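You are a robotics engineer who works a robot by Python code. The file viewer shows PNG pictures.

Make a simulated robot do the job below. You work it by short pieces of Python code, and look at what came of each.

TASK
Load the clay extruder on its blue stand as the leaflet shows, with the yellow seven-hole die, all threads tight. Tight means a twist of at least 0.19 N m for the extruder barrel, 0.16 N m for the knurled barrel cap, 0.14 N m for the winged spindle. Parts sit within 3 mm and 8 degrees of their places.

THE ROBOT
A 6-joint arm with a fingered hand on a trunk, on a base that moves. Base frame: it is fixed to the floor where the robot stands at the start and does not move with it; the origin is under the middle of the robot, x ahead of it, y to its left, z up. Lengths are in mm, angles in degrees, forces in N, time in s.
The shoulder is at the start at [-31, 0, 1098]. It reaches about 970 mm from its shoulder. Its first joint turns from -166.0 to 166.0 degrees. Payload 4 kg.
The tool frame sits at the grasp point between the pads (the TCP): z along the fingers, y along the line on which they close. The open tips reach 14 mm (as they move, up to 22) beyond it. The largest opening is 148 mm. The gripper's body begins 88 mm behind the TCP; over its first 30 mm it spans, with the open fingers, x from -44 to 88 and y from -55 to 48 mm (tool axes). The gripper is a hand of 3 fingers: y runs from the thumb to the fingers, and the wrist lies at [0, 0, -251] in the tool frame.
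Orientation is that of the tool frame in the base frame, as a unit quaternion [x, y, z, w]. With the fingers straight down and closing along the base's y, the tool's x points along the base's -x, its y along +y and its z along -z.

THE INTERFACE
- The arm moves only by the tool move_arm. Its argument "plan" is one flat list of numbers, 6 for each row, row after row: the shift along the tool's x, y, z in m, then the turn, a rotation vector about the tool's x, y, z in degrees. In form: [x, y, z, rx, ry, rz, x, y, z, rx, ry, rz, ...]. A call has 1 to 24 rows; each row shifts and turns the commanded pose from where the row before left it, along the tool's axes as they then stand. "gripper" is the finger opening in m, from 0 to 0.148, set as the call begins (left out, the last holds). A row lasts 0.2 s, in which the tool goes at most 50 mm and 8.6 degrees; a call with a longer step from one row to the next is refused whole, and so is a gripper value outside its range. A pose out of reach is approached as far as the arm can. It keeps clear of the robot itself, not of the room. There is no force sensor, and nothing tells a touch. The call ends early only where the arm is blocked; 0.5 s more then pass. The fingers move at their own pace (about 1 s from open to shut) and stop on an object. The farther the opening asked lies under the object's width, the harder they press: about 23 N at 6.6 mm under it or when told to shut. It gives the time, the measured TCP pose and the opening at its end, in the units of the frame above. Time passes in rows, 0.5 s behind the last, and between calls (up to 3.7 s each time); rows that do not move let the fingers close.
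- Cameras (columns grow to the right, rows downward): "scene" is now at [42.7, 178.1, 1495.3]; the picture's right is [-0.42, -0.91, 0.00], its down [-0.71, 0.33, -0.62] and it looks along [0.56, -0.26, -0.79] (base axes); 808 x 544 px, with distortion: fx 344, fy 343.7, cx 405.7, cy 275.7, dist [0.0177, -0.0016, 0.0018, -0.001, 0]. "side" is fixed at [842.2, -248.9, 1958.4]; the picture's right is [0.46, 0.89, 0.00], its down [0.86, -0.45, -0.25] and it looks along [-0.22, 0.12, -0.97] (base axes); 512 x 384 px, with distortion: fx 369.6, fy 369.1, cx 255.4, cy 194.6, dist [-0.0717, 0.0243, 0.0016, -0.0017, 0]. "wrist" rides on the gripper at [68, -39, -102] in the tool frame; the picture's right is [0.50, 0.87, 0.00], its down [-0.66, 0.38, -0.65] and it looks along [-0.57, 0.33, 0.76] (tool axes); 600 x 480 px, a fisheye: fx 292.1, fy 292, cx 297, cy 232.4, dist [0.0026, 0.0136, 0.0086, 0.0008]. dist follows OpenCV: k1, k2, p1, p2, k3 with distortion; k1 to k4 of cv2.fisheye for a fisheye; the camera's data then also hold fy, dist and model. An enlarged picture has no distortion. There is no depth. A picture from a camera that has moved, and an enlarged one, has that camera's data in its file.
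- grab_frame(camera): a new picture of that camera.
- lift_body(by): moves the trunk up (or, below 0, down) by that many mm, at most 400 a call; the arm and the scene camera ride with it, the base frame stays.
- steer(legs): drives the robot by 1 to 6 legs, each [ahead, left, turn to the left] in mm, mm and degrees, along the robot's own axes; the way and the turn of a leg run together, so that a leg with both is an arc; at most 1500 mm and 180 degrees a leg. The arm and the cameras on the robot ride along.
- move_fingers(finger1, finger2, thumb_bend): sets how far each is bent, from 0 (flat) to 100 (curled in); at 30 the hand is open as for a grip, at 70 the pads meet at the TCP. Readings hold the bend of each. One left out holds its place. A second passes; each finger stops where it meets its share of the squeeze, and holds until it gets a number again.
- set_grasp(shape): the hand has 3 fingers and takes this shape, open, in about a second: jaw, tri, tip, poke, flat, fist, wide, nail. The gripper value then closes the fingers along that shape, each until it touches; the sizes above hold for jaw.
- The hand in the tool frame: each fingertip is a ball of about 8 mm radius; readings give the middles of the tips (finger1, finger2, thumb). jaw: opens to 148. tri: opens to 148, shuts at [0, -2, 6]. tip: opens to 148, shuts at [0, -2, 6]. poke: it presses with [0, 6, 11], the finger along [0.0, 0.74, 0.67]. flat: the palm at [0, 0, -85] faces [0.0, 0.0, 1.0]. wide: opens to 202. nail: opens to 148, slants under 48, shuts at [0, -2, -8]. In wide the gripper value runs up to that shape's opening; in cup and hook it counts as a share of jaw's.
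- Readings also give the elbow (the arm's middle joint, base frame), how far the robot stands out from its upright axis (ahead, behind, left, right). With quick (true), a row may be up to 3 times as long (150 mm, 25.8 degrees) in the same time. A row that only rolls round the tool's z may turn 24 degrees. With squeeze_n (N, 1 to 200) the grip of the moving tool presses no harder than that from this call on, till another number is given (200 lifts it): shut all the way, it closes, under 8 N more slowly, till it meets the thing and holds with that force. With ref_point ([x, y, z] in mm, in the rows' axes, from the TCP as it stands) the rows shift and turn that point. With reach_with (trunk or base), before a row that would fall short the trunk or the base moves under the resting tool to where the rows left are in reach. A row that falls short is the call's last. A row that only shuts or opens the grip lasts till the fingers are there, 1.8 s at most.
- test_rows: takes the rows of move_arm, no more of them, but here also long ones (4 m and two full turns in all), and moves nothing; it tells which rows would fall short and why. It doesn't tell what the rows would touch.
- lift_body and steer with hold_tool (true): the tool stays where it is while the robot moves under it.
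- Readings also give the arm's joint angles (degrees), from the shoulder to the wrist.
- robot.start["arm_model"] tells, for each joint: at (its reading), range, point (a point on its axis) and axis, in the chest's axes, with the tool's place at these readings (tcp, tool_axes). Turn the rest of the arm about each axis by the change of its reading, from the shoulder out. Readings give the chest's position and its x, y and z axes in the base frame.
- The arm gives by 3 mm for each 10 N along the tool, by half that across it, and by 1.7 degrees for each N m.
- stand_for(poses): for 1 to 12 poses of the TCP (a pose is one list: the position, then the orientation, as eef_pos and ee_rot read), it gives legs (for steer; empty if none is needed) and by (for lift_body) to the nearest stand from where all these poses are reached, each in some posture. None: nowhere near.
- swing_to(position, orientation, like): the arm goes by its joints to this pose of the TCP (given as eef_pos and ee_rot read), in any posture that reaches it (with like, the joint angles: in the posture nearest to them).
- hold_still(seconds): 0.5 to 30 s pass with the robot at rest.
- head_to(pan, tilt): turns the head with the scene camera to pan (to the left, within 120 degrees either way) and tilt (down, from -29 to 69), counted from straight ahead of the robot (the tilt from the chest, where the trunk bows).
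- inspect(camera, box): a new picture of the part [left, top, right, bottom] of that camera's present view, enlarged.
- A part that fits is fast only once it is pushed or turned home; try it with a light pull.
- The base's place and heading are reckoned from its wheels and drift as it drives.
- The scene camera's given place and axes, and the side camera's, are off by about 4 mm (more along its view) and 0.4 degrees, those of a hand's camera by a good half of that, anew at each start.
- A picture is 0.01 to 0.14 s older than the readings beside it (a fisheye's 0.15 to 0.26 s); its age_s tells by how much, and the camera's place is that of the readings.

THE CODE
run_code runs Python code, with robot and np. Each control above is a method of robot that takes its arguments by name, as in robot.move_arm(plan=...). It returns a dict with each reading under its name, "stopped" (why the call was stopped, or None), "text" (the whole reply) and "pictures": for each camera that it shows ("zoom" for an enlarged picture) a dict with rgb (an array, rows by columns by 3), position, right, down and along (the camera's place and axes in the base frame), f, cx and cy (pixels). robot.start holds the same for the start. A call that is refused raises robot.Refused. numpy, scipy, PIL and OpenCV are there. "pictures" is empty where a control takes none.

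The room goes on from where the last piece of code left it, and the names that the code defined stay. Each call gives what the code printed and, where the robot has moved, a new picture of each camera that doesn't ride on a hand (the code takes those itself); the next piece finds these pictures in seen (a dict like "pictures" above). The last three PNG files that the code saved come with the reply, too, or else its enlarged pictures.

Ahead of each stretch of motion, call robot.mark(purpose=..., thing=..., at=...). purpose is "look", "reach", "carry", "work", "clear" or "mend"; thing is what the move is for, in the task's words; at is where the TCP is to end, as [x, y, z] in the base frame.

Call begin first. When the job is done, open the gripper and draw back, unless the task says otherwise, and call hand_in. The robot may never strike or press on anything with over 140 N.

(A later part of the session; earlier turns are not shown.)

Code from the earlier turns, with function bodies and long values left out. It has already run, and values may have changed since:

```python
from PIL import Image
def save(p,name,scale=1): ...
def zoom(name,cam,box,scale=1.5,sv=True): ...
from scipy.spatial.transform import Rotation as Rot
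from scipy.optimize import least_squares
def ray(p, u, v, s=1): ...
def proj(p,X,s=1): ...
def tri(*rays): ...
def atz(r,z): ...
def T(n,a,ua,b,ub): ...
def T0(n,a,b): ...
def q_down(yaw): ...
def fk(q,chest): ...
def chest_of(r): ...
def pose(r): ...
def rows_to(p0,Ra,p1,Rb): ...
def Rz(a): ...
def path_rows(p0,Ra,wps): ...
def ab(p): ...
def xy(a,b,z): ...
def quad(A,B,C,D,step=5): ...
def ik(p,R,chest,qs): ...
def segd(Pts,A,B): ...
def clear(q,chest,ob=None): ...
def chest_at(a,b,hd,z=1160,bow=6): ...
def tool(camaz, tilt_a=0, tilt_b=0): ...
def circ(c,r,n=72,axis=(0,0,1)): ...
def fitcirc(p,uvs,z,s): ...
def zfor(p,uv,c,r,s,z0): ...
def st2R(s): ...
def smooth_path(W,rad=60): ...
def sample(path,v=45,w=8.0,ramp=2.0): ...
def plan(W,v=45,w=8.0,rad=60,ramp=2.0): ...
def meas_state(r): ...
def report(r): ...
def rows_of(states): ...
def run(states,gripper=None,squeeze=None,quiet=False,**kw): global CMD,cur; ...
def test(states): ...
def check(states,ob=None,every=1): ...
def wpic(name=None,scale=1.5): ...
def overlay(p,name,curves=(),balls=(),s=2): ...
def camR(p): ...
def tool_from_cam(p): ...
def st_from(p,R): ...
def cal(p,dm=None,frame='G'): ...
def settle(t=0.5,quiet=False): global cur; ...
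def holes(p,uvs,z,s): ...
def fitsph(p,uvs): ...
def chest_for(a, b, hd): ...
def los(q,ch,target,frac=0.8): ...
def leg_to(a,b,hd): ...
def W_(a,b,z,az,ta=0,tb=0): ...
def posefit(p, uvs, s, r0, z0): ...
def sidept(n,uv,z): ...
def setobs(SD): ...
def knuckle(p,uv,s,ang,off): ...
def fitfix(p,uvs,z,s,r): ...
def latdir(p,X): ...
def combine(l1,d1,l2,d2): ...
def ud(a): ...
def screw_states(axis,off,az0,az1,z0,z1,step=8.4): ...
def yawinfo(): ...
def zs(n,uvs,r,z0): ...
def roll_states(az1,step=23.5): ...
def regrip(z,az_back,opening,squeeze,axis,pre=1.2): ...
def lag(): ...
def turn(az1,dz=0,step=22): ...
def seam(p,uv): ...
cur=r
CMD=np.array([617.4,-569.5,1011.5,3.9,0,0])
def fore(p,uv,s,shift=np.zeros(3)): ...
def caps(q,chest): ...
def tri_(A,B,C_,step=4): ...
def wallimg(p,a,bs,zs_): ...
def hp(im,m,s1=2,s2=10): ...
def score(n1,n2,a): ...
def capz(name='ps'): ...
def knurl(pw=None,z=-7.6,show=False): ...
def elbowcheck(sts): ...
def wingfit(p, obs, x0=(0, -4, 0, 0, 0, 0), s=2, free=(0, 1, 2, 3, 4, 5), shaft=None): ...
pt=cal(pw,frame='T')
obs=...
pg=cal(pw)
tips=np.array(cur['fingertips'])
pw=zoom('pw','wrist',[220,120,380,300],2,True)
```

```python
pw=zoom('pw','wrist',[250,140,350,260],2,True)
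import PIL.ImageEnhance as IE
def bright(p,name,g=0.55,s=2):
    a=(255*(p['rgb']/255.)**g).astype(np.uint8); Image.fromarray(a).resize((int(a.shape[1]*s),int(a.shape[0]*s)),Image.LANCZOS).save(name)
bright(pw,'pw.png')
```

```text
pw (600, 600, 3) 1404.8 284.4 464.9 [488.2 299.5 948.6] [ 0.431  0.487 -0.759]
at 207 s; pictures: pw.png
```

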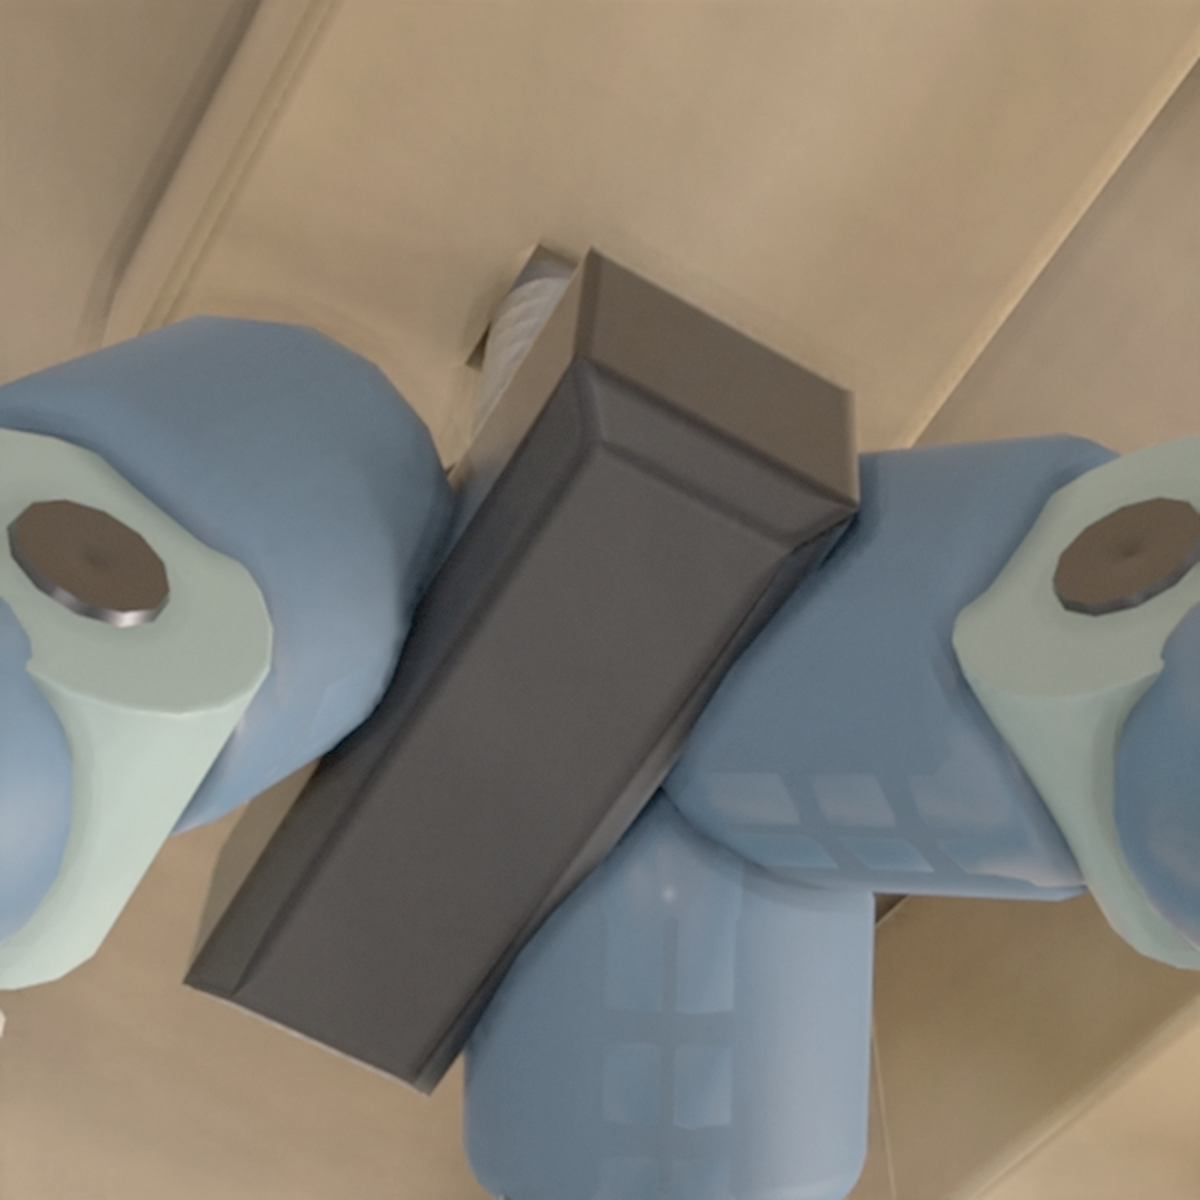

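```python
pt=cal(pw,frame='T')
obs=[((20,-6.8,0),(580,355)),((20,6.8,0),(859,507)),((-20,6.8,0),(430,1095)),((-20,-6.8,0),(183,983)),((20,-6.8,10.5),(592,246)),((20,6.8,10.5),(853,392)),((-20,-6.8,10.5),(218,858))]
x,e=wingfit(pt,obs); print(x,e)
R=Rot.from_rotvec(np.radians(x[3:])); print('axis dir',R.apply([0,0,1]),'at block top',R.apply([0,0,44])+x[:3])
H=np.array([atz(ray(pt,*uv,2),44.2) for uv in [(540,243),(464,365)]]); e=(H[1]-H[0]); L=np.linalg.norm(e); n=np.array([e[1],-e[0],0])/L
print('hole',H.round(1),L,(H.mean(0)+n*L/2).round(2))
r=robot.hold_still(seconds=0.5); cur=r; report(r); print(r['fingertips'])
```

```text
[ 0.095 -5.579 -1.715 -4.29  -0.179 -0.818] 2.9
axis dir [-0.003  0.075  0.997] at block top [-0.019 -2.286 42.162]
hole [[ 3.2 -5.4 44.2]
 [-6.  -5.4 44.2]] 9.181835344303982 [-1.37 -0.84 44.2 ]
t 207.2 stop None | meas [541.1   358.7   848.2   228.529   0.115  -0.003] | meas-cmd [-0.5   -0.9    1.     0.229  0.115 -0.003] | gap 15.8 | q [-53.9, 61.5, 0.0, 65.9, -4.9, 50.2, -40.3]
[[7.1, 6.4, 3.2], [-6.2, 5.8, 2.9], [0.4, -18.2, 6.3]]
at 207 s; pictures: scene, side
```

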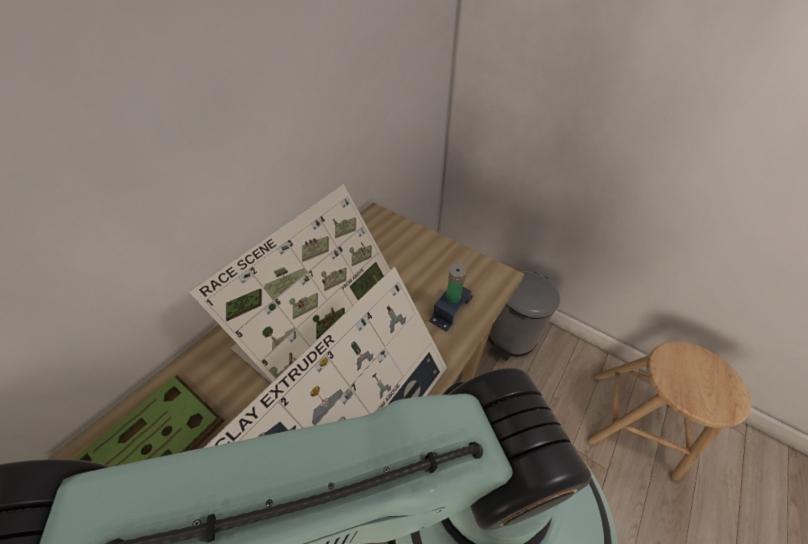

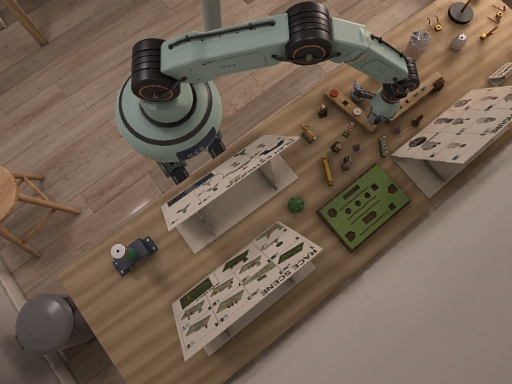

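```python
robot.mark(purpose='mend',thing='winged spindle',at=[540.7,362.3,847.2])
d=2.8*ud(108.3)
run([CMD,[541.6+d[0]*.5,359.6+d[1]*.5,847.2,228.3,0,0],[541.6+d[0],359.6+d[1],847.2,228.3,0,0]],gripper=40); settle()
pw=zoom('pw','wrist',[250,140,350,260],2,False); bright(pw,'pw.png'); print(cur['fingertips'],cur['bend'])
```

```text
t 208.7 stop None | meas [541.6   361.    847.    228.529   0.115  -0.003] | meas-cmd [ 0.879 -1.258 -0.2    0.229  0.115 -0.003] | gap 40.2 | q [-54.1, 61.8, 0.0, 65.1, -4.8, 50.6, -40.2]
t 209.2 stop None | meas [541.5   360.9   846.8   228.529   0.115  -0.003] | meas-cmd [ 0.779 -1.358 -0.4    0.229  0.115 -0.003] | gap 40.2 | q [-54.1, 61.8, 0.0, 65.2, -4.8, 50.6, -40.2]
pw (600, 600, 3) 1404.8 284.4 464.9 [488.6 302.1 949.5] [ 0.432  0.487 -0.759]
[[24.6, 14.4, 6.0], [-24.1, 14.1, 6.1], [0.6, -27.5, 5.6]] [59.0, 59.0, 59.0]
at 209 s; pictures: scene, side, pw.png
```

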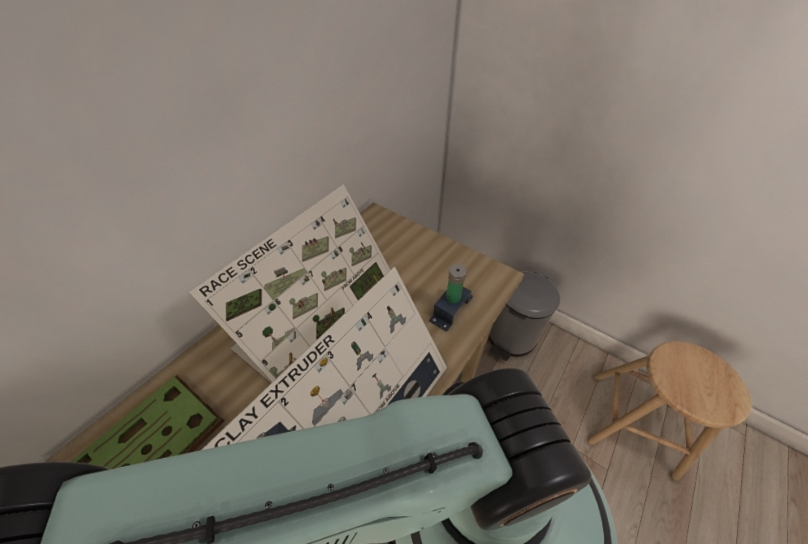

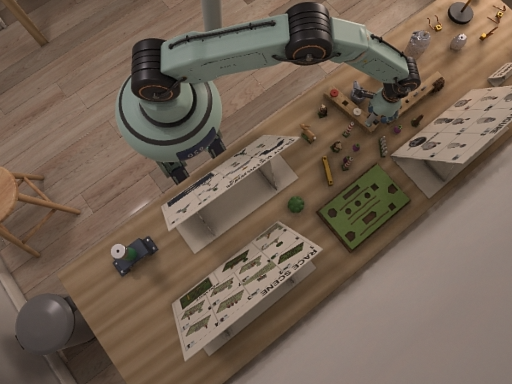

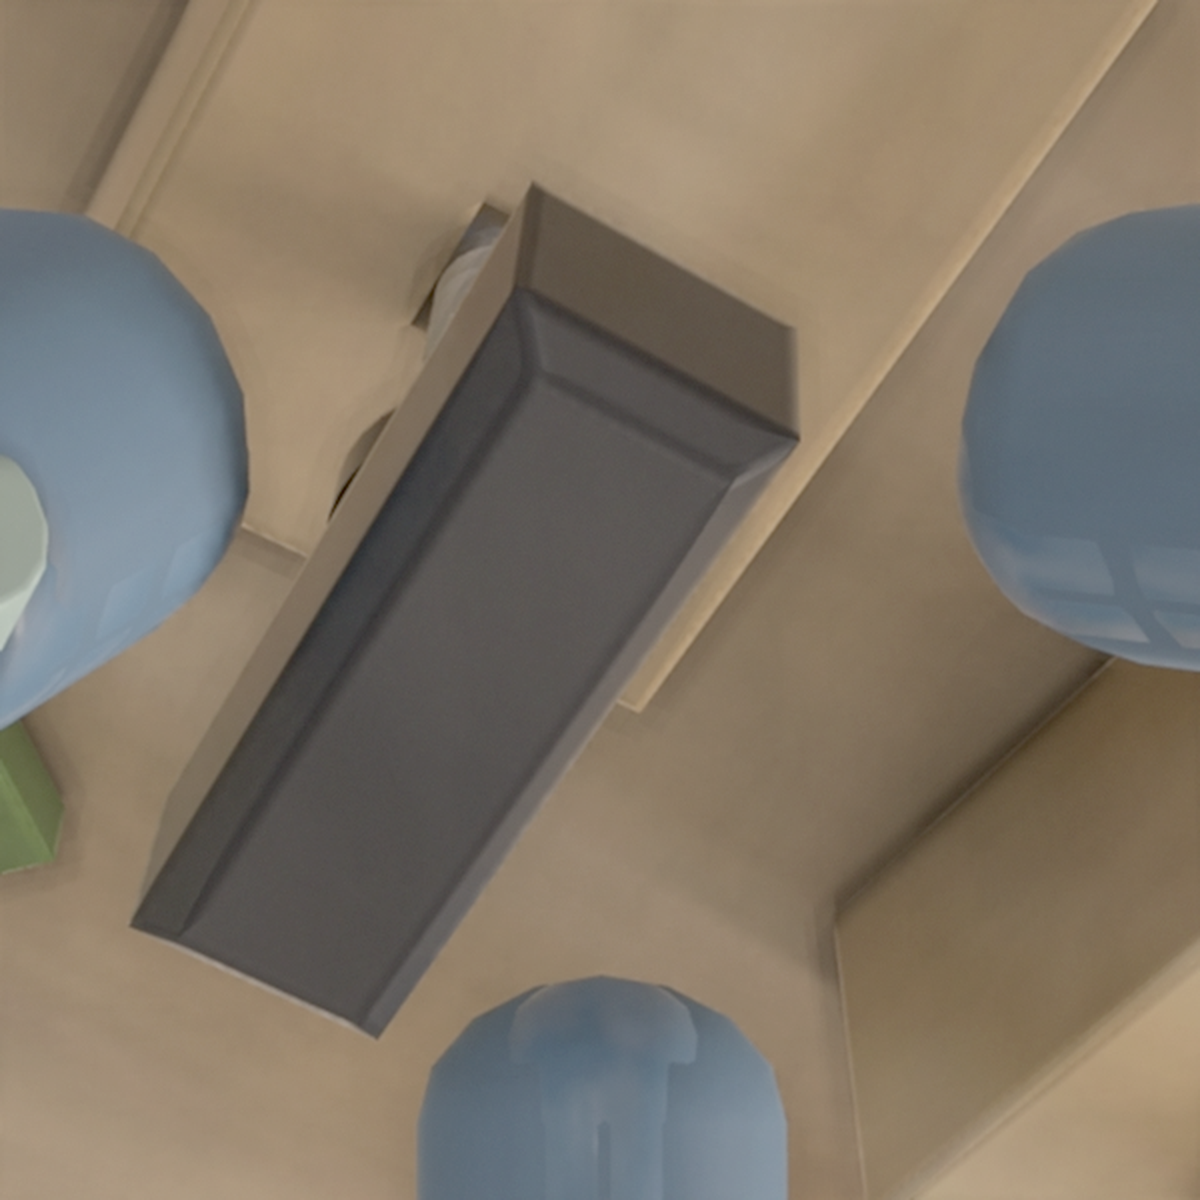

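```python
pt=cal(pw,frame='T')
obs=[((20,-6.8,0),(520,286)),((20,6.8,0),(799,438)),((-20,6.8,0),(377,1040)),((-20,-6.8,0),(130,926)),((20,-6.8,10.5),(532,180)),((20,6.8,10.5),(795,327)),((-20,-6.8,10.5),(169,798))]
x,e=wingfit(pt,obs); print(x,e)
R=Rot.from_rotvec(np.radians(x[3:])); print('axis dir',R.apply([0,0,1]),'at block top',R.apply([0,0,44])+x[:3])
for z in (42,43,44,45):
    H=np.array([atz(ray(pt,*uv,2),z) for uv in [(484,203),(411,324)]]); e=(H[1]-H[0]); L=np.linalg.norm(e); n=np.array([e[1],-e[0],0])/L
    print('hole',H.round(1),L,(H.mean(0)+n*L/2).round(2))
```

```text
[ 0.796 -8.96   0.03  -3.875 -0.047 -0.747] 3.4
axis dir [-0.     0.068  0.998] at block top [ 0.779 -5.987 43.93 ]
hole [[ 4.8 -9.9 42. ]
 [-4.  -9.9 42. ]] 8.789552516758468 [ 0.37 -5.53 42.  ]
hole [[ 4.3 -9.7 43. ]
 [-4.5 -9.7 43. ]] 8.849488094779323 [-0.1  -5.28 43.  ]
hole [[ 3.9 -9.5 44. ]
 [-5.  -9.5 44. ]] 8.909423672800179 [-0.58 -5.03 44.  ]
hole [[ 3.4 -9.3 45. ]
 [-5.5 -9.3 45. ]] 8.969359250821048 [-1.06 -4.78 45.  ]
at 209 s; pictures: none, as the robot has not moved
```

```python
r=robot.move_fingers(finger1=65.8,finger2=65.8,thumb_bend=66.3); cur=r; report(r); print(r['fingertips'],r['bend'])
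settle(); print(cur['fingertips'],cur['bend'])
pw=zoom('pw','wrist',[250,140,350,260],2,False); bright(pw,'pw.png')
```

```text
t 210.4 stop None | meas [541.5   360.8   847.2   228.529   0.115  -0.003] | meas-cmd [ 0.779 -1.458  0.     0.229  0.115 -0.003] | gap 14.7 | q [-54.1, 61.7, 0.0, 65.2, -4.8, 50.6, -40.2]
[[15.4, 8.7, 7.3], [-14.1, 9.4, 7.4], [-0.8, -15.4, 7.0]] [65.0, 65.0, 67.0]
t 210.9 stop None | meas [541.5   360.9   846.7   228.529   0.115  -0.003] | meas-cmd [ 0.779 -1.358 -0.5    0.229  0.115 -0.003] | gap 14.3 | q [-54.1, 61.8, 0.0, 65.2, -4.8, 50.6, -40.2]
[[15.5, 9.8, 5.8], [-15.0, 9.4, 6.1], [-0.1, -16.2, 6.1]] [65.0, 65.0, 66.0]
pw (600, 600, 3) 1404.8 284.4 464.9 [488.5 302.1 949.4] [ 0.432  0.487 -0.759]
at 211 s; pictures: scene, side, pw.png
```

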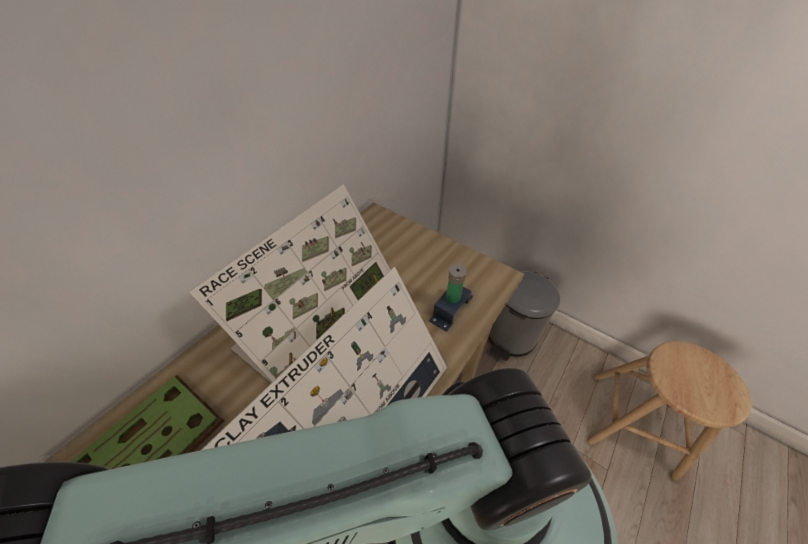

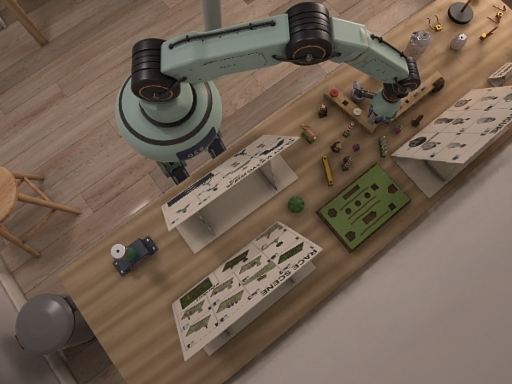

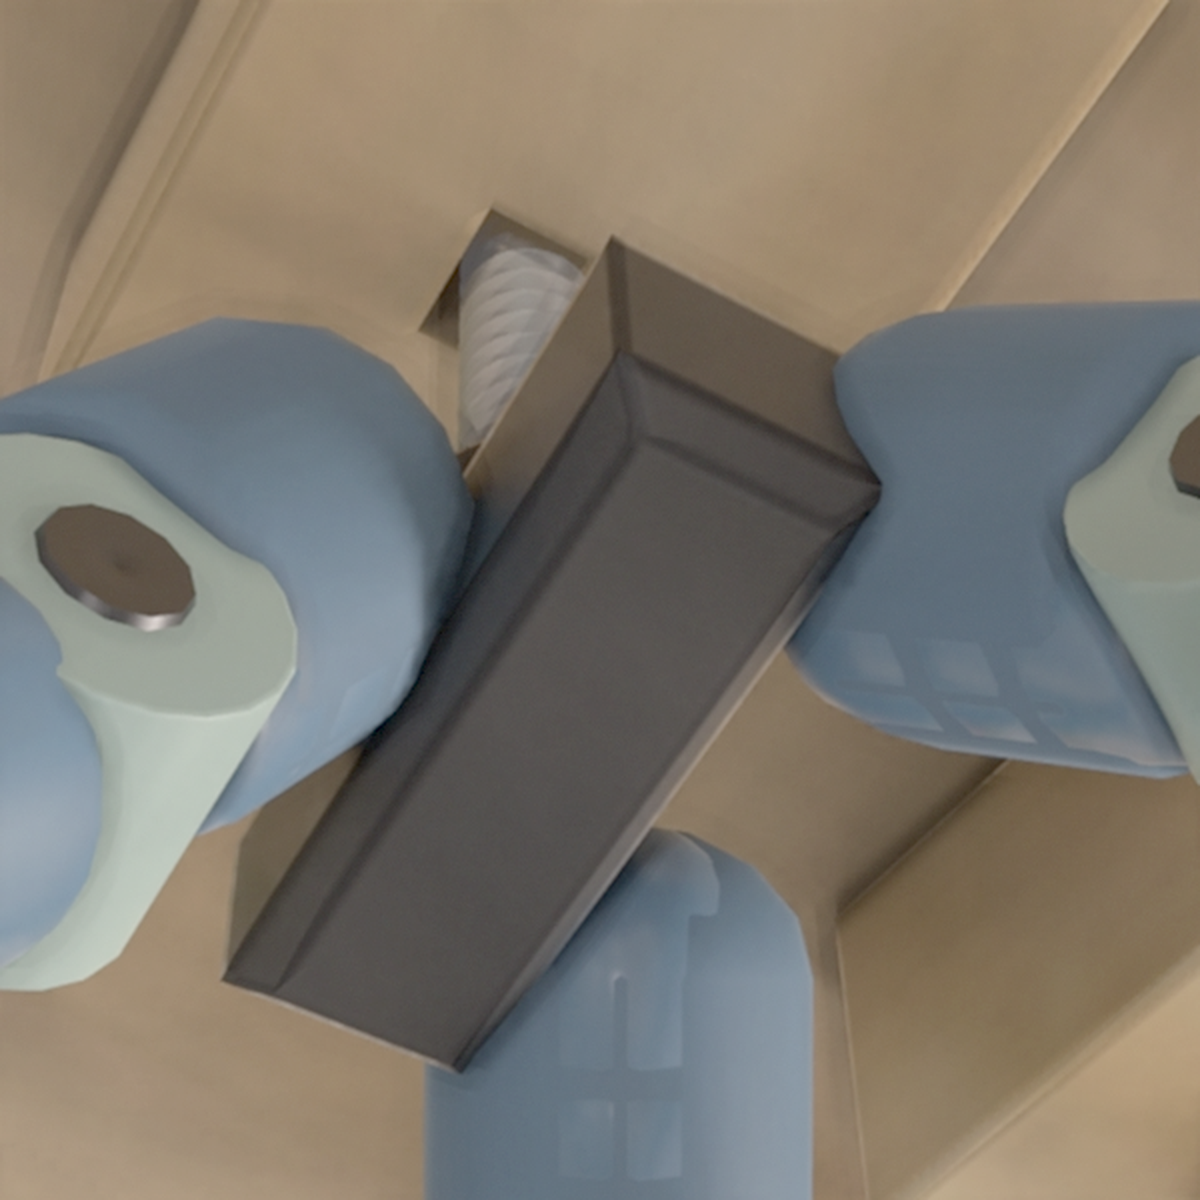

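```python
pt=cal(pw,frame='T')
obs=[((20,-6.8,0),(624,351)),((20,6.8,0),(881,489)),((-20,6.8,0),(460,1075)),((-20,-6.8,0),(221,979)),((20,-6.8,10.5),(612,235)),((-20,-6.8,10.5),(239,850))]
x,e=wingfit(pt,obs); print(x,e)
R=Rot.from_rotvec(np.radians(x[3:])); print('axis dir',R.apply([0,0,1]),'at block top',R.apply([0,0,43])+x[:3])
H=np.array([atz(ray(pt,*uv,2),43) for uv in [(492,207),(419,329)]]); e=(H[1]-H[0]); L=np.linalg.norm(e); n=np.array([e[1],-e[0],0])/L
print('hole',(H.mean(0)+n*L/2).round(2))
if abs(x[3])<2.5 and abs(x[4])<2.5:
    robot.mark(purpose='carry',thing='winged spindle',at=[582,-532,1000])
    run([[CMD[0],CMD[1],CMD[2]+dz,CMD[3],0,0] for dz in (3,9,17,25,33)]); settle()
    print(cur['fingertips'],cur['bend'])
    pw=zoom('pw','wrist',[240,110,360,260],2,False); bright(pw,'pw.png')
```

```text
[-0.19  -3.559  1.064 -0.062 -1.488 -0.596] 5.5
axis dir [-0.026  0.001  1.   ] at block top [-1.306 -3.506 44.049]
hole [-0.1  -4.71 43.  ]
t 212.2 stop None | meas [540.4   362.5   878.9   228.529   0.115  -0.003] | meas-cmd [-0.321  0.242 -1.3    0.229  0.115 -0.003] | gap 14.3 | q [-54.2, 58.6, 0.0, 65.9, -4.6, 53.1, -40.3]
t 212.7 stop None | meas [540.5   362.6   878.7   228.529   0.115  -0.003] | meas-cmd [-0.221  0.342 -1.5    0.229  0.115 -0.003] | gap 14.3 | q [-54.2, 58.6, 0.0, 65.8, -4.6, 53.1, -40.3]
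[[15.5, 9.8, 5.8], [-14.5, 9.6, 5.5], [-0.1, -16.2, 6.1]] [65.0, 66.0, 66.0]
pw (600, 600, 3) 1093.6 287.4 494.8 [487.8 303.  981.6] [ 0.432  0.488 -0.758]
at 213 s; pictures: scene, side, pw.png
```

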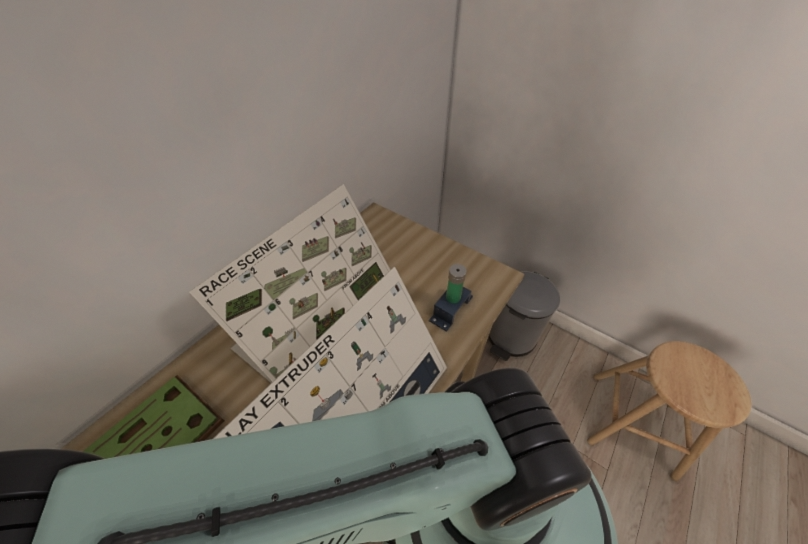

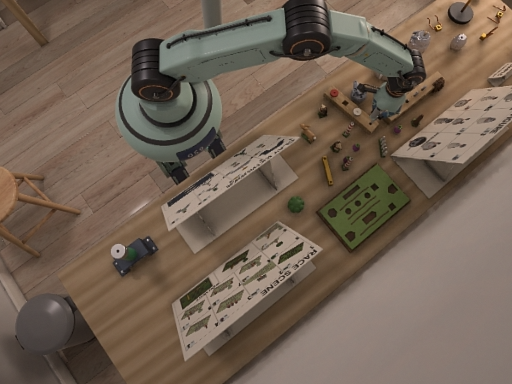

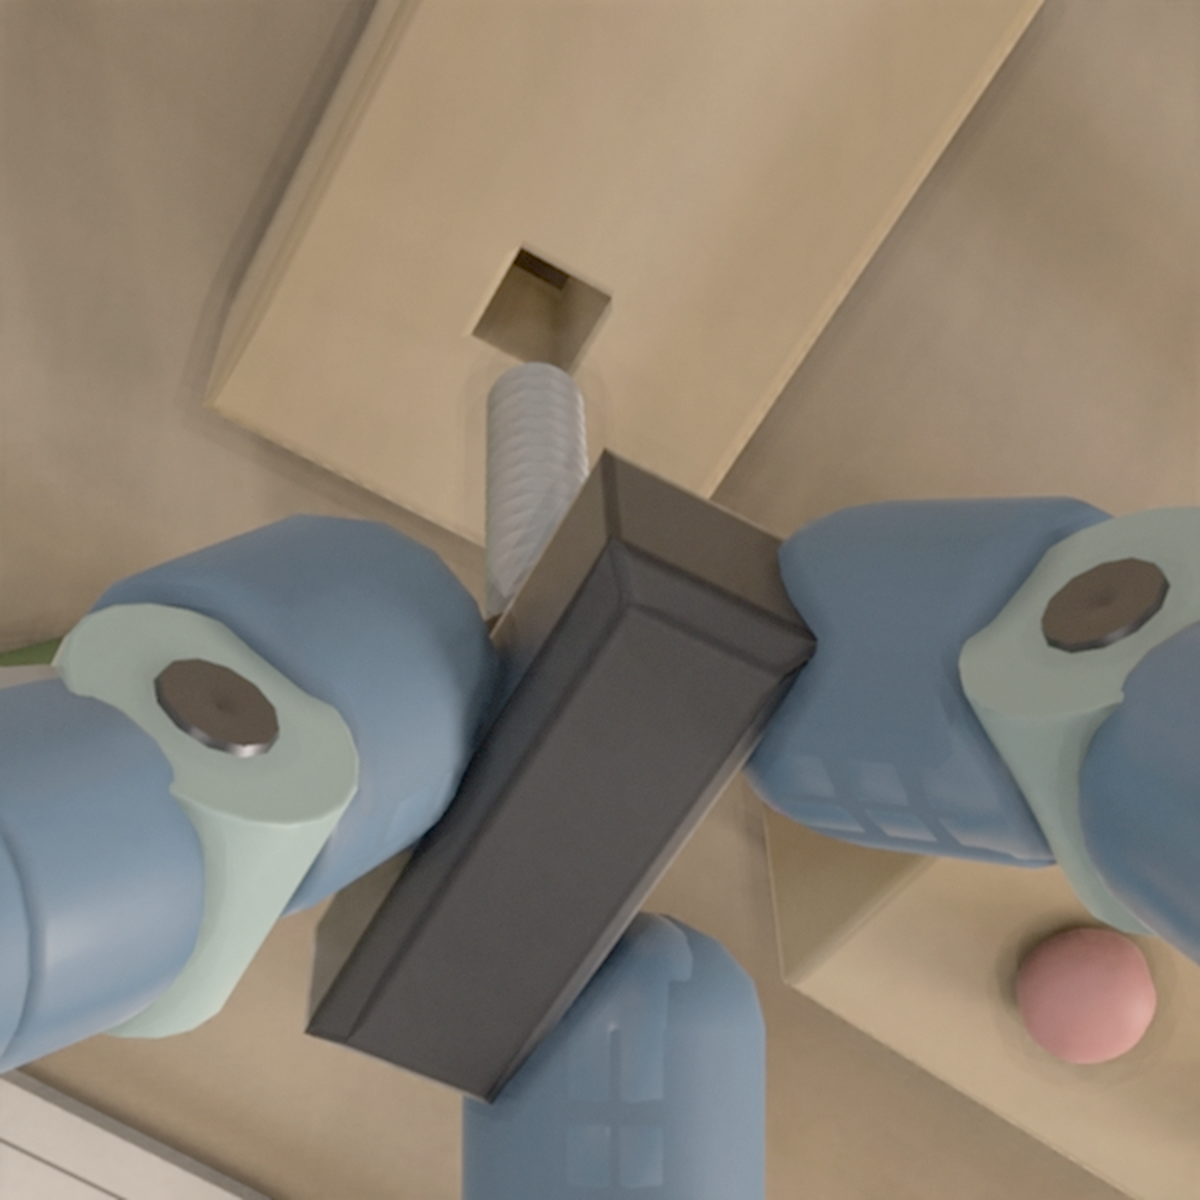

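```python
pt=cal(pw,frame='T')
obs=[((20,-6.8,0),(615,541)),((20,6.8,0),(816,646)),((-20,6.8,0),(492,1103)),((-20,-6.8,0),(304,1031)),((20,-6.8,10.5),(605,449)),((-20,-6.8,10.5),(317,930))]
x,e=wingfit(pt,obs); print(x,e)
tipUV=[(486,408),(493,385),(512,368),(537,362),(562,369),(579,386),(585,408)]
for z in (56,58,60,62,64): print(z,fitcirc(pt,tipUV,z,2))
HELD=[10,60,9]; KN=[56,-43]; TIP=[17,6]
a1_,b1_,_=ab(CMD[:3])
ax=np.array([581.0,-536.3])+3.6*ud(234-120)
a2,b2,_=ab([ax[0],ax[1],0]); print(ax)
W=[W_(a1_,b1_,985,228.5),W_(650,20,1075,230),W_(635,-520,1080,233),W_(a2,b2,1070,234),W_(a2,b2,1018,234)]
sts=plan(W,v=49,w=8.2,rad=100,ramp=1.8); check(sts); test(sts); elbowcheck(sts)
```

```text
[-0.173 -3.61   0.871  0.552 -1.402 -0.915] 4.6
56 (array([ 0.715, -5.626,  3.908]), np.float64(0.033306649700469926))
58 (array([-0.15 , -5.172,  3.956]), np.float64(0.03372129811342717))
60 (array([-1.015, -4.717,  4.005]), np.float64(0.034135946111590876))
62 (array([-1.881, -4.262,  4.054]), np.float64(0.03455059510979108))
64 (array([-2.746, -3.808,  4.102]), np.float64(0.03496524375343224))
[ 579.536 -533.011]
25 rows; end q [  58.   19.    0.  116.    6.   43. -165.] {'clayleaf': ('f0b', 54.4, array([ 689., -411., 1078.])), 'race': ('held', 126.1, array([ 673.,  -89., 1077.])), 'wall': ('f1a', 252.5, array([ 640.,   96., 1073.])), 'raceback': ('held', 130.2, array([ 673.,  -89., 1077.])), 'rib': ('held', 133.7, array([ 688., -181., 1078.]))}
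25 rows: every row is in reach
fingertips at the last pose, as now bent (base frame): [[563.0, -531.0, 1013.0], [589.0, -520.0, 1014.0], [586.0, -548.0, 1013.0]]
[541. 362. 893. 228.] [-54.  57.   0.  66.  -5.  54. -40.] elbow [ 426.   83. 1317.] d cam 318
[543. 357. 932. 228.] [-54.  53.   0.  68.  -5.  57. -41.] elbow [ 423.   72. 1341.] d cam 299
[551. 338. 974. 229.] [-53.  48.   0.  71.  -4.  59. -42.] elbow [ 423.   51. 1372.] d cam 271
[ 565.  306. 1005.  229.] [-51.  42.   0.  77.  -4.  59. -45.] elbow [ 424.   24. 1402.] d cam 243
[ 581.  267. 1024.  229.] [-48.  36.   0.  83.  -4.  58. -48.] elbow [ 427.   -4. 1427.] d cam 219
[ 599.  227. 1041.  229.] [-44.  31.   0.  88.  -4.  57. -52.] elbow [ 428.  -33. 1448.] d cam 201
[ 615.  185. 1055.  230.] [-40.  27.   0.  93.  -4.  56. -57.] elbow [ 427.  -61. 1465.] d cam 186
[ 629.  141. 1066.  230.] [-36.  23.   0.  98.  -3.  56. -61.] elbow [ 424.  -87. 1480.] d cam 176
[ 640.   96. 1073.  230.] [-31.  19.   0. 102.  -3.  55. -67.] elbow [ 419. -112. 1492.] d cam 170
[ 650.   50. 1076.  231.] [-26.  16.   0. 106.  -3.  54. -72.] elbow [ 413. -135. 1501.] d cam 167
[ 657.    4. 1076.  231.] [-20.  13.   0. 110.  -2.  52. -78.] elbow [ 407. -155. 1508.] d cam 167
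[ 665.  -42. 1077.  231.] [-14.  11.   0. 113.  -1.  51. -85.] elbow [ 401. -172. 1513.] d cam 170
[ 673.  -89. 1077.  231.] [ -8.  10.   0. 115.  -1.  51. -92.] elbow [ 397. -186. 1516.] d cam 175
[ 680. -135. 1078.  232.] [ -1.   9.   0. 116.  -0.  51. -99.] elbow [ 396. -198. 1518.] d cam 181
[ 688. -181. 1078.  232.] [   5.    9.    0.  116.    1.   51. -106.] elbow [ 398. -209. 1518.] d cam 190
[ 696. -228. 1078.  232.] [  12.   10.    0.  115.    1.   51. -114.] elbow [ 403. -220. 1516.] d cam 202
[ 703. -274. 1079.  232.] [  18.   11.    0.  113.    2.   52. -121.] elbow [ 411. -232. 1513.] d cam 216
[ 709. -321. 1079.  233.] [  25.   13.    0.  110.    2.   53. -127.] elbow [ 420. -247. 1509.] d cam 233
[ 705. -367. 1079.  233.] [  31.   14.    0.  108.    3.   53. -134.] elbow [ 425. -262. 1506.] d cam 246
[ 689. -411. 1078.  233.] [  37.   15.    0.  108.    3.   53. -141.] elbow [ 422. -276. 1505.] d cam 255
[ 662. -450. 1076.  233.] [  43.   14.    0.  110.    4.   52. -147.] elbow [ 413. -287. 1507.] d cam 258
[ 629. -483. 1072.  234.] [  49.   14.    0.  112.    4.   51. -154.] elbow [ 403. -296. 1509.] d cam 259
[ 597. -515. 1060.  234.] [  55.   15.    0.  113.    5.   49. -160.] elbow [ 398. -310. 1508.] d cam 268
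[ 580. -532. 1031.  234.] [  58.   18.    0.  115.    6.   45. -164.] elbow [ 405. -327. 1500.] d cam 285
[ 580. -533. 1018.  234.] [  58.   19.    0.  116.    6.   43. -165.] elbow [ 410. -333. 1497.] d cam 292
at 213 s; pictures: scene, side
```

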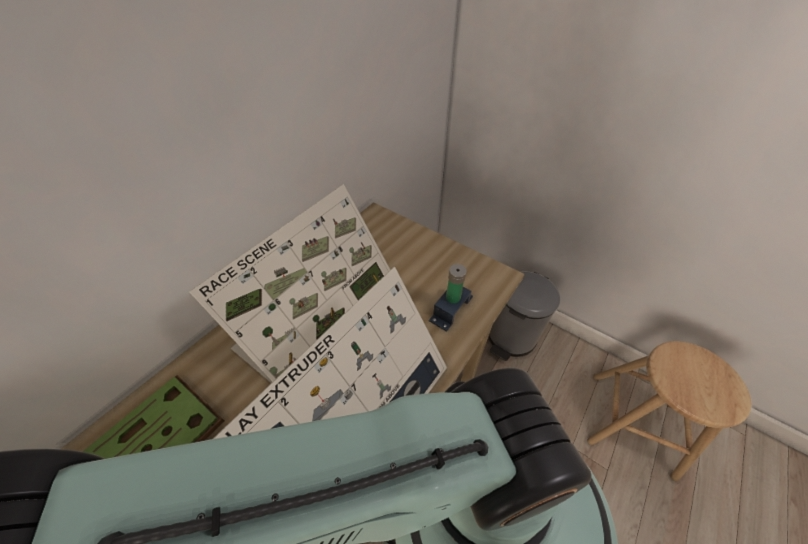

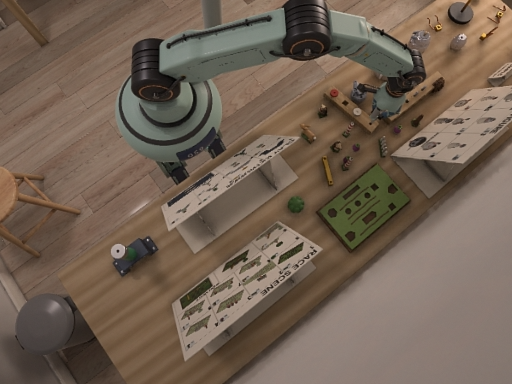

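```python
ax=np.array([581.0,-536.3])+4.5*ud(234-120)
a2,b2,_=ab([ax[0],ax[1],0])
W=[W_(a1_,b1_,985,228.5),W_(640,20,1075,230),W_(622,-520,1082,233),W_(a2,b2,1070,234),W_(a2,b2,1018,234)]
sts=plan(W,v=49.7,w=8.2,rad=110,ramp=1.6); check(sts)
run(sts); settle(); print(cur['fingertips'],cur['bend'])
pw=zoom('pw','wrist',[250,90,350,220],2,False); bright(pw,'pw.png')
ps=zoom('ps','scene',[438,240,478,280],1.5,True)
```

```text
24 rows; end q [  58.   19.    0.  116.    6.   43. -164.] {'clayleaf': ('f0b', 45.9, array([ 685., -396., 1080.])), 'race': ('held', 137.1, array([ 665., -112., 1078.])), 'wall': ('f1a', 262.8, array([ 634.,   78., 1074.])), 'raceback': ('held', 141.1, array([ 665., -112., 1078.])), 'rib': ('held', 143.9, array([ 673., -159., 1079.]))}
t 217.8 stop None | meas [ 578.    -532.5   1017.5    234.013    0.231   -0.111] | meas-cmd [-1.17  -0.311 -0.5    0.013  0.231 -0.111] | gap 13.7 | q [57.6, 19.0, 0.0, 116.2, 5.6, 42.7, -164.5]
t 218.3 stop None | meas [ 578.3   -532.5   1017.7    234.013    0.229    0.004] | meas-cmd [-0.87  -0.311 -0.3    0.013  0.229  0.004] | gap 13.7 | q [57.5, 18.9, 0.0, 116.2, 5.5, 42.6, -164.3]
[[15.5, 9.8, 5.8], [-12.9, 8.9, 4.7], [-0.1, -16.2, 6.1]] [65.0, 66.0, 65.0]
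pw (600, 600, 3) 1216.4 285.9 651.4 [ 532.1 -595.8 1118.1] [ 0.381  0.529 -0.759]
ps (545, 808, 3) 4681.8 -307.8 486.5 [ 268.8  -76.8 1562. ] [ 0.465 -0.445 -0.766]
at 218 s; pictures: scene, side, pw.png, ps.png
```

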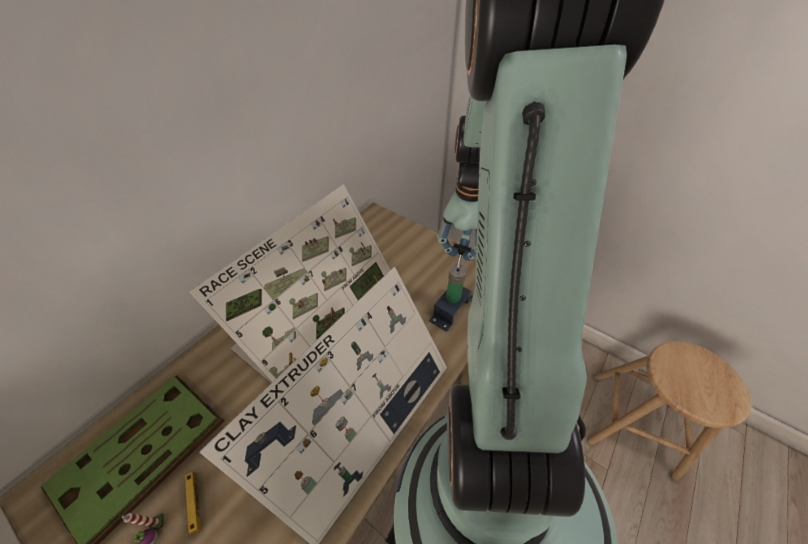

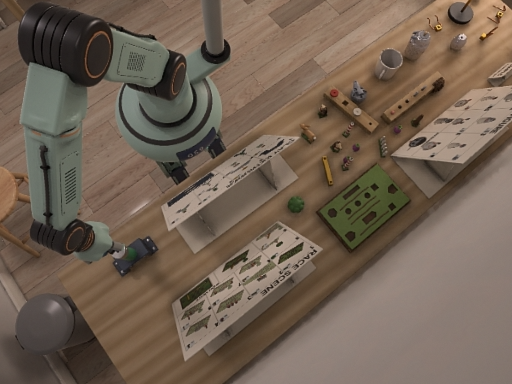

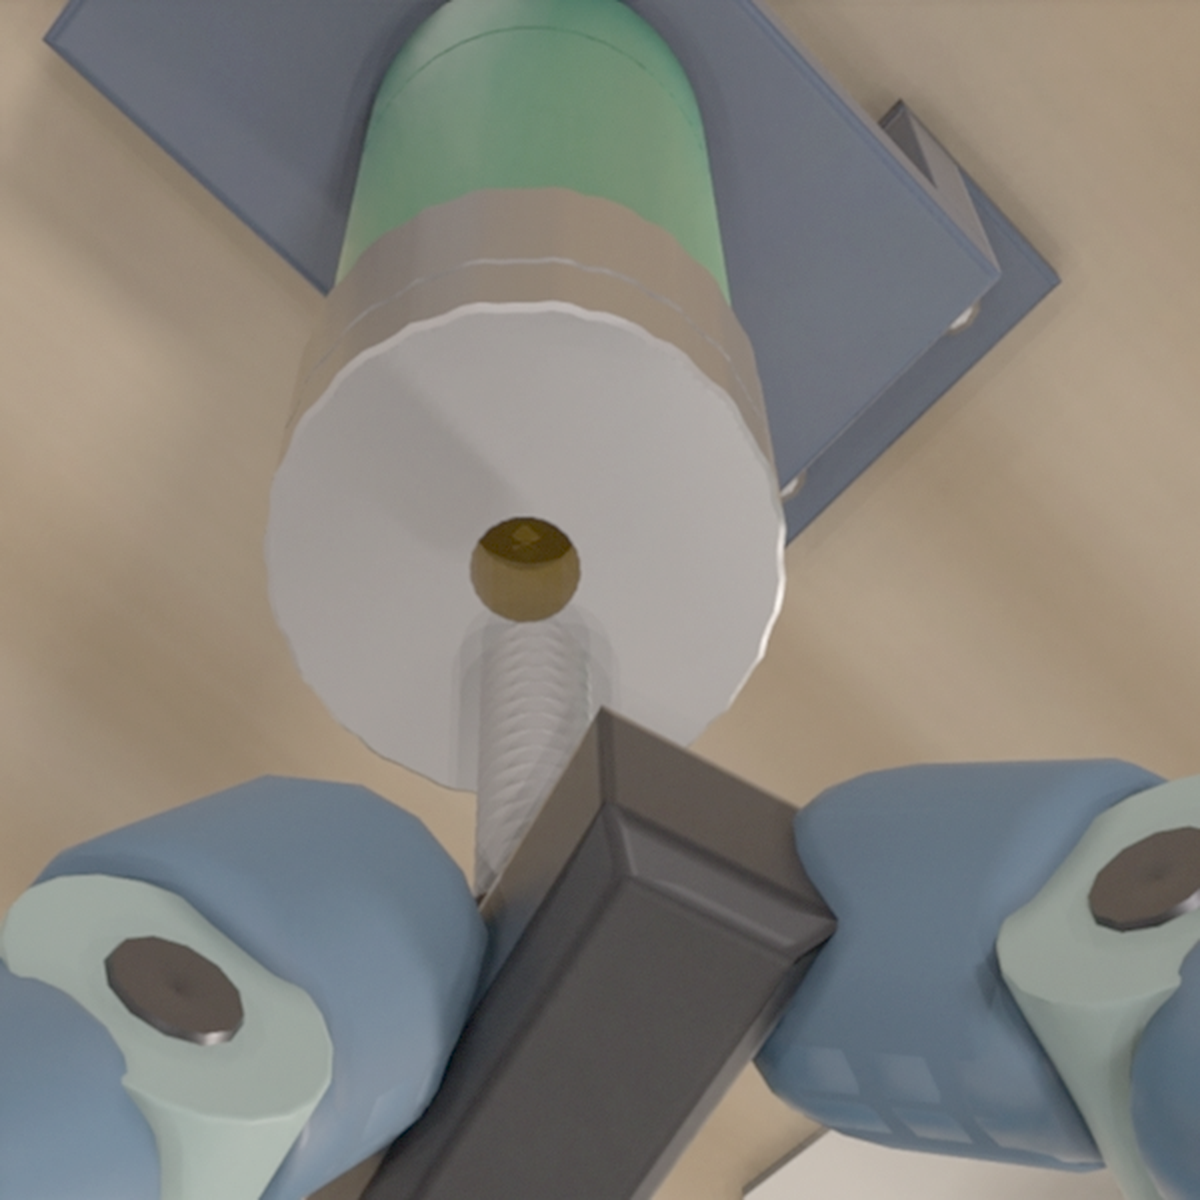

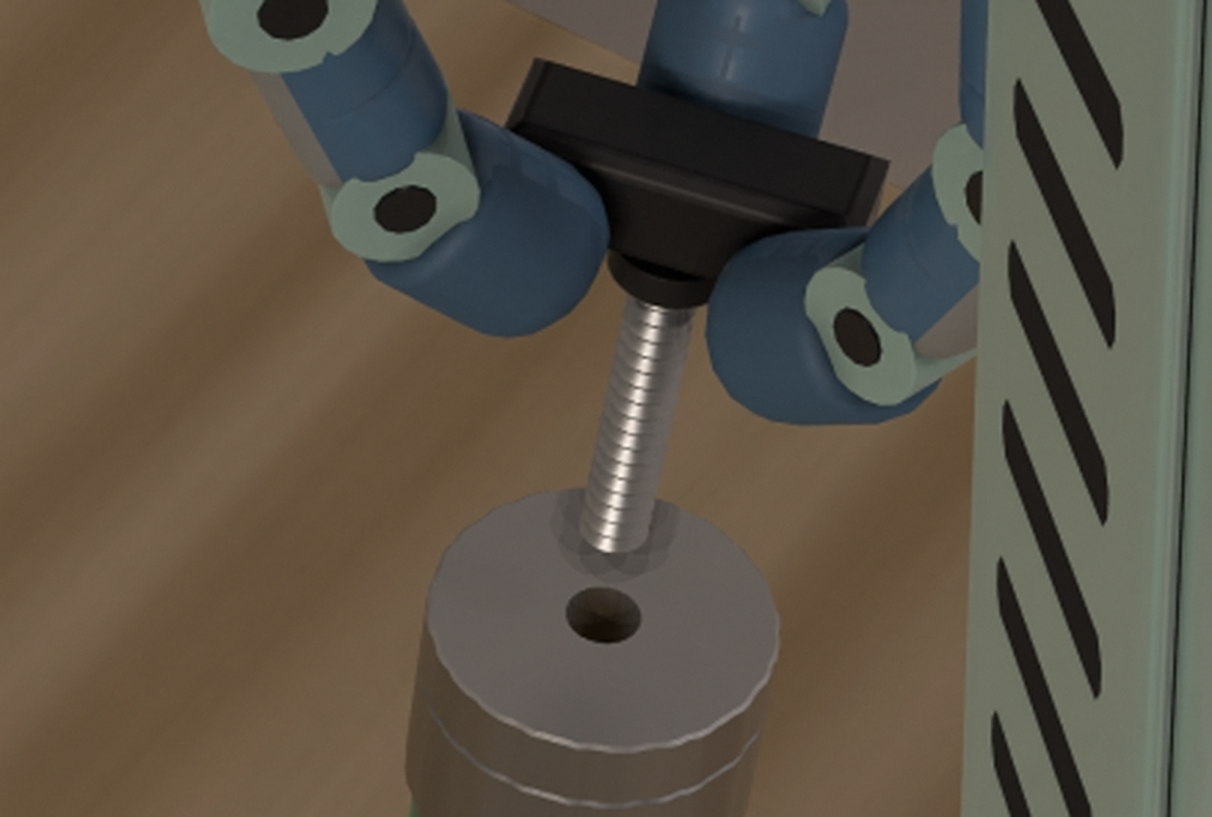

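```python
p=cal(pw); pt=cal(pw,frame='T'); G=st_from(*tool_from_cam(pw)); print(G)
holeW=[(470,569),(486,531),(526,516),(565,531),(581,569),(565,607),(526,622),(486,607)]
holeS=[(565,614),(577,594),(603,587),(630,595),(641,616),(629,636),(604,643),(577,635)]
hW=fitcirc(p,holeW,940,2); hS=fitcirc(ps,holeS,940,1.5); print(hW,hS)
tipW=[(481,668),(489,642),(510,624),(537,618),(565,625),(584,644),(591,668)]
tipS=[(580,524),(586,540),(600,550),(615,552),(634,549),(647,538)]
lW=latdir(p,hW[0]); lS=latdir(ps,hS[0])
for z in (954,956,958):
    tW=fitfix(p,tipW,z,2,4)[0]; tS=fitfix(ps,tipS,z,1.5,4)[0]
    print(z,hW[0][:2]-tW,hS[0][:2]-tS,combine(lW,hW[0][:2]-tW,lS,hS[0][:2]-tS))
print('tip T',fitfix(pt,tipW,60,2,4))
# shaft centre line in the scene picture
for uv,z in (((657.5,322),990),((614.5,527),956)): print(z,(atz(ray(ps,*uv,1.5),z)[:2]-hS[0][:2])@lS)
wc=(atz(ray(ps,545,60,1.5),1018)+atz(ray(ps,876,157,1.5),1018))/2; print('wing top edge mid',(wc[:2]-hS[0][:2])@lS, lS,lW)
overlay(pt,'o.png',[circ([-1.0,-4.7,60],4),circ([-0.5,-4.1,25],4),np.array([[19.8,-10.7,1],[19.9,2.9,1],[-20.1,3.5,1],[-20.3,-10.1,1],[19.8,-10.7,1]])])
```

```text
[ 577.711 -532.386 1015.727  234.057    0.313    0.065]
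(array([ 580.767, -536.376,    4.338]), np.float64(0.047227358052313484)) (array([ 572.94 , -540.528,    4.42 ]), np.float64(0.2151666075843517))
954 [-0.094 -1.719] [-1.127  0.778] [ 0.236 -1.299]
956 [ 0.465 -0.991] [-0.131 -0.735] [ 0.232 -1.288]
958 [ 1.023 -0.265] [ 0.865 -2.249] [ 0.227 -1.277]
tip T (array([-1.585, -3.744]), np.float64(0.04))
990 0.27802584044909484
956 -0.4687537147387992
wing top edge mid 1.775571659216163 [-0.836 -0.548] [ 0.786 -0.618]
at 218 s; pictures: o.png
```

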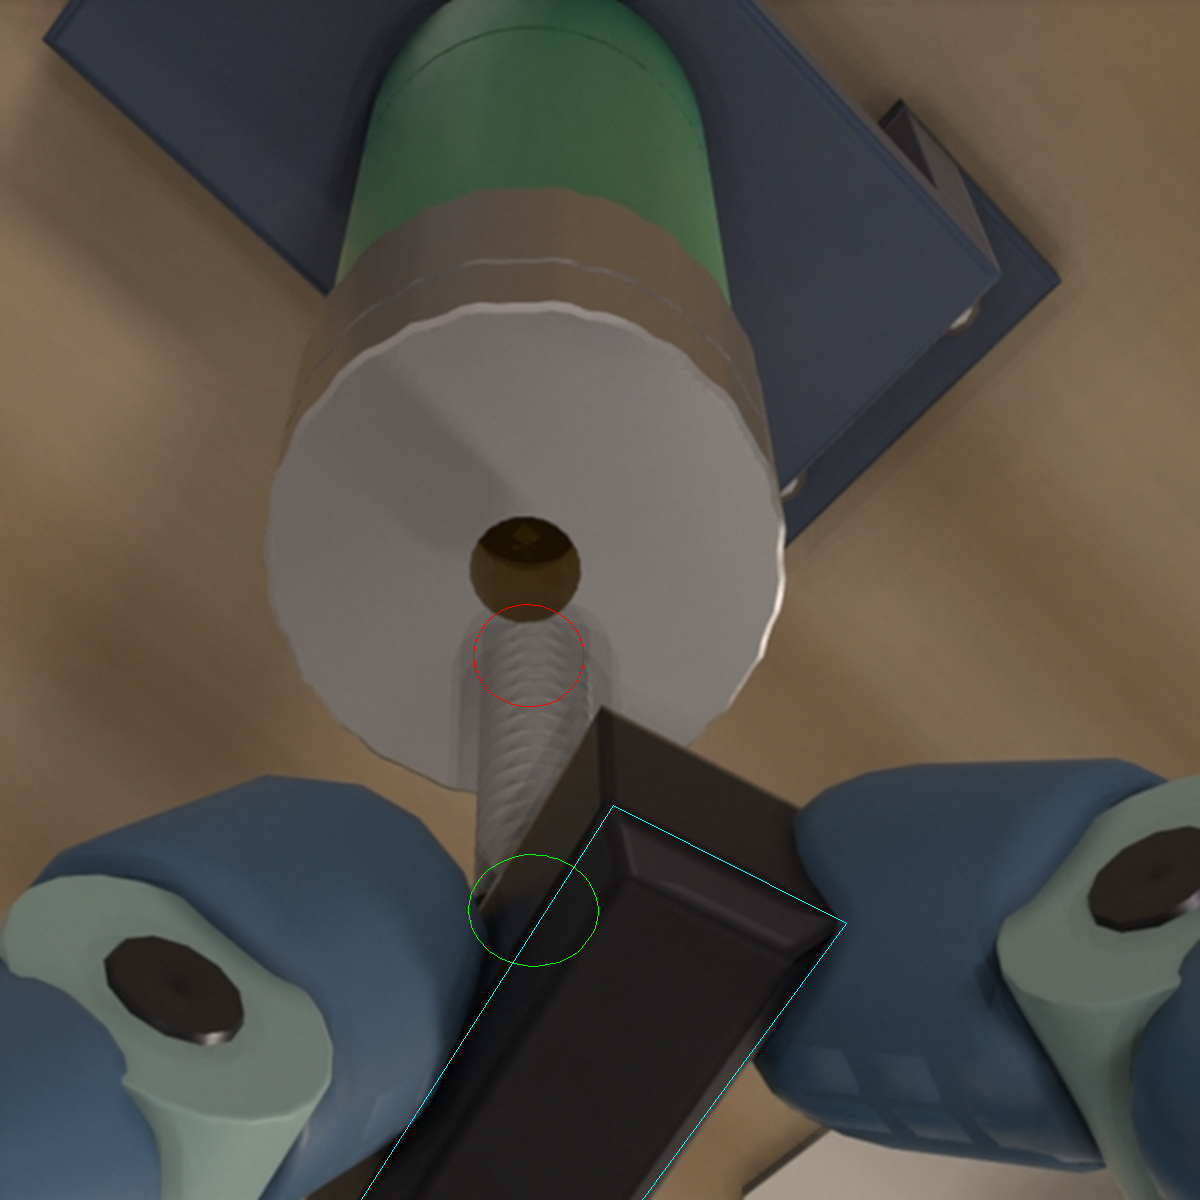

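```python
x0,y0=CMD[0]+0.3,CMD[1]-1.3
run([[x0,y0,1014,234,0,0],[x0,y0,1008.5,234,0,0],[x0,y0,1005,234,0,0]]); settle()
pw=zoom('pw','wrist',[255,115,335,205],2,False); bright(pw,'pw.png',0.8)
ps=zoom('ps','scene',[446,256,472,280],1.5,True)
```

```text
t 219.2 stop None | meas [ 579.    -533.3   1005.2    234.013    0.229    0.004] | meas-cmd [-0.47   0.189  0.2    0.013  0.229  0.004] | gap 13.7 | q [57.4, 20.3, 0.0, 116.3, 5.7, 41.1, -164.4]
t 219.7 stop None | meas [ 578.9   -533.3   1005.3    234.013    0.229    0.004] | meas-cmd [-0.57   0.189  0.3    0.013  0.229  0.004] | gap 13.7 | q [57.4, 20.3, 0.0, 116.3, 5.7, 41.1, -164.4]
pw (600, 600, 3) 1797.8 313.4 769.3 [ 532.5 -597.5 1107.2] [ 0.381  0.529 -0.758]
ps (545, 808, 3) 5442.0 -439.4 394.3 [ 268.8  -76.8 1562. ] [ 0.465 -0.445 -0.766]
at 220 s; pictures: scene, side, pw.png, ps.png
```

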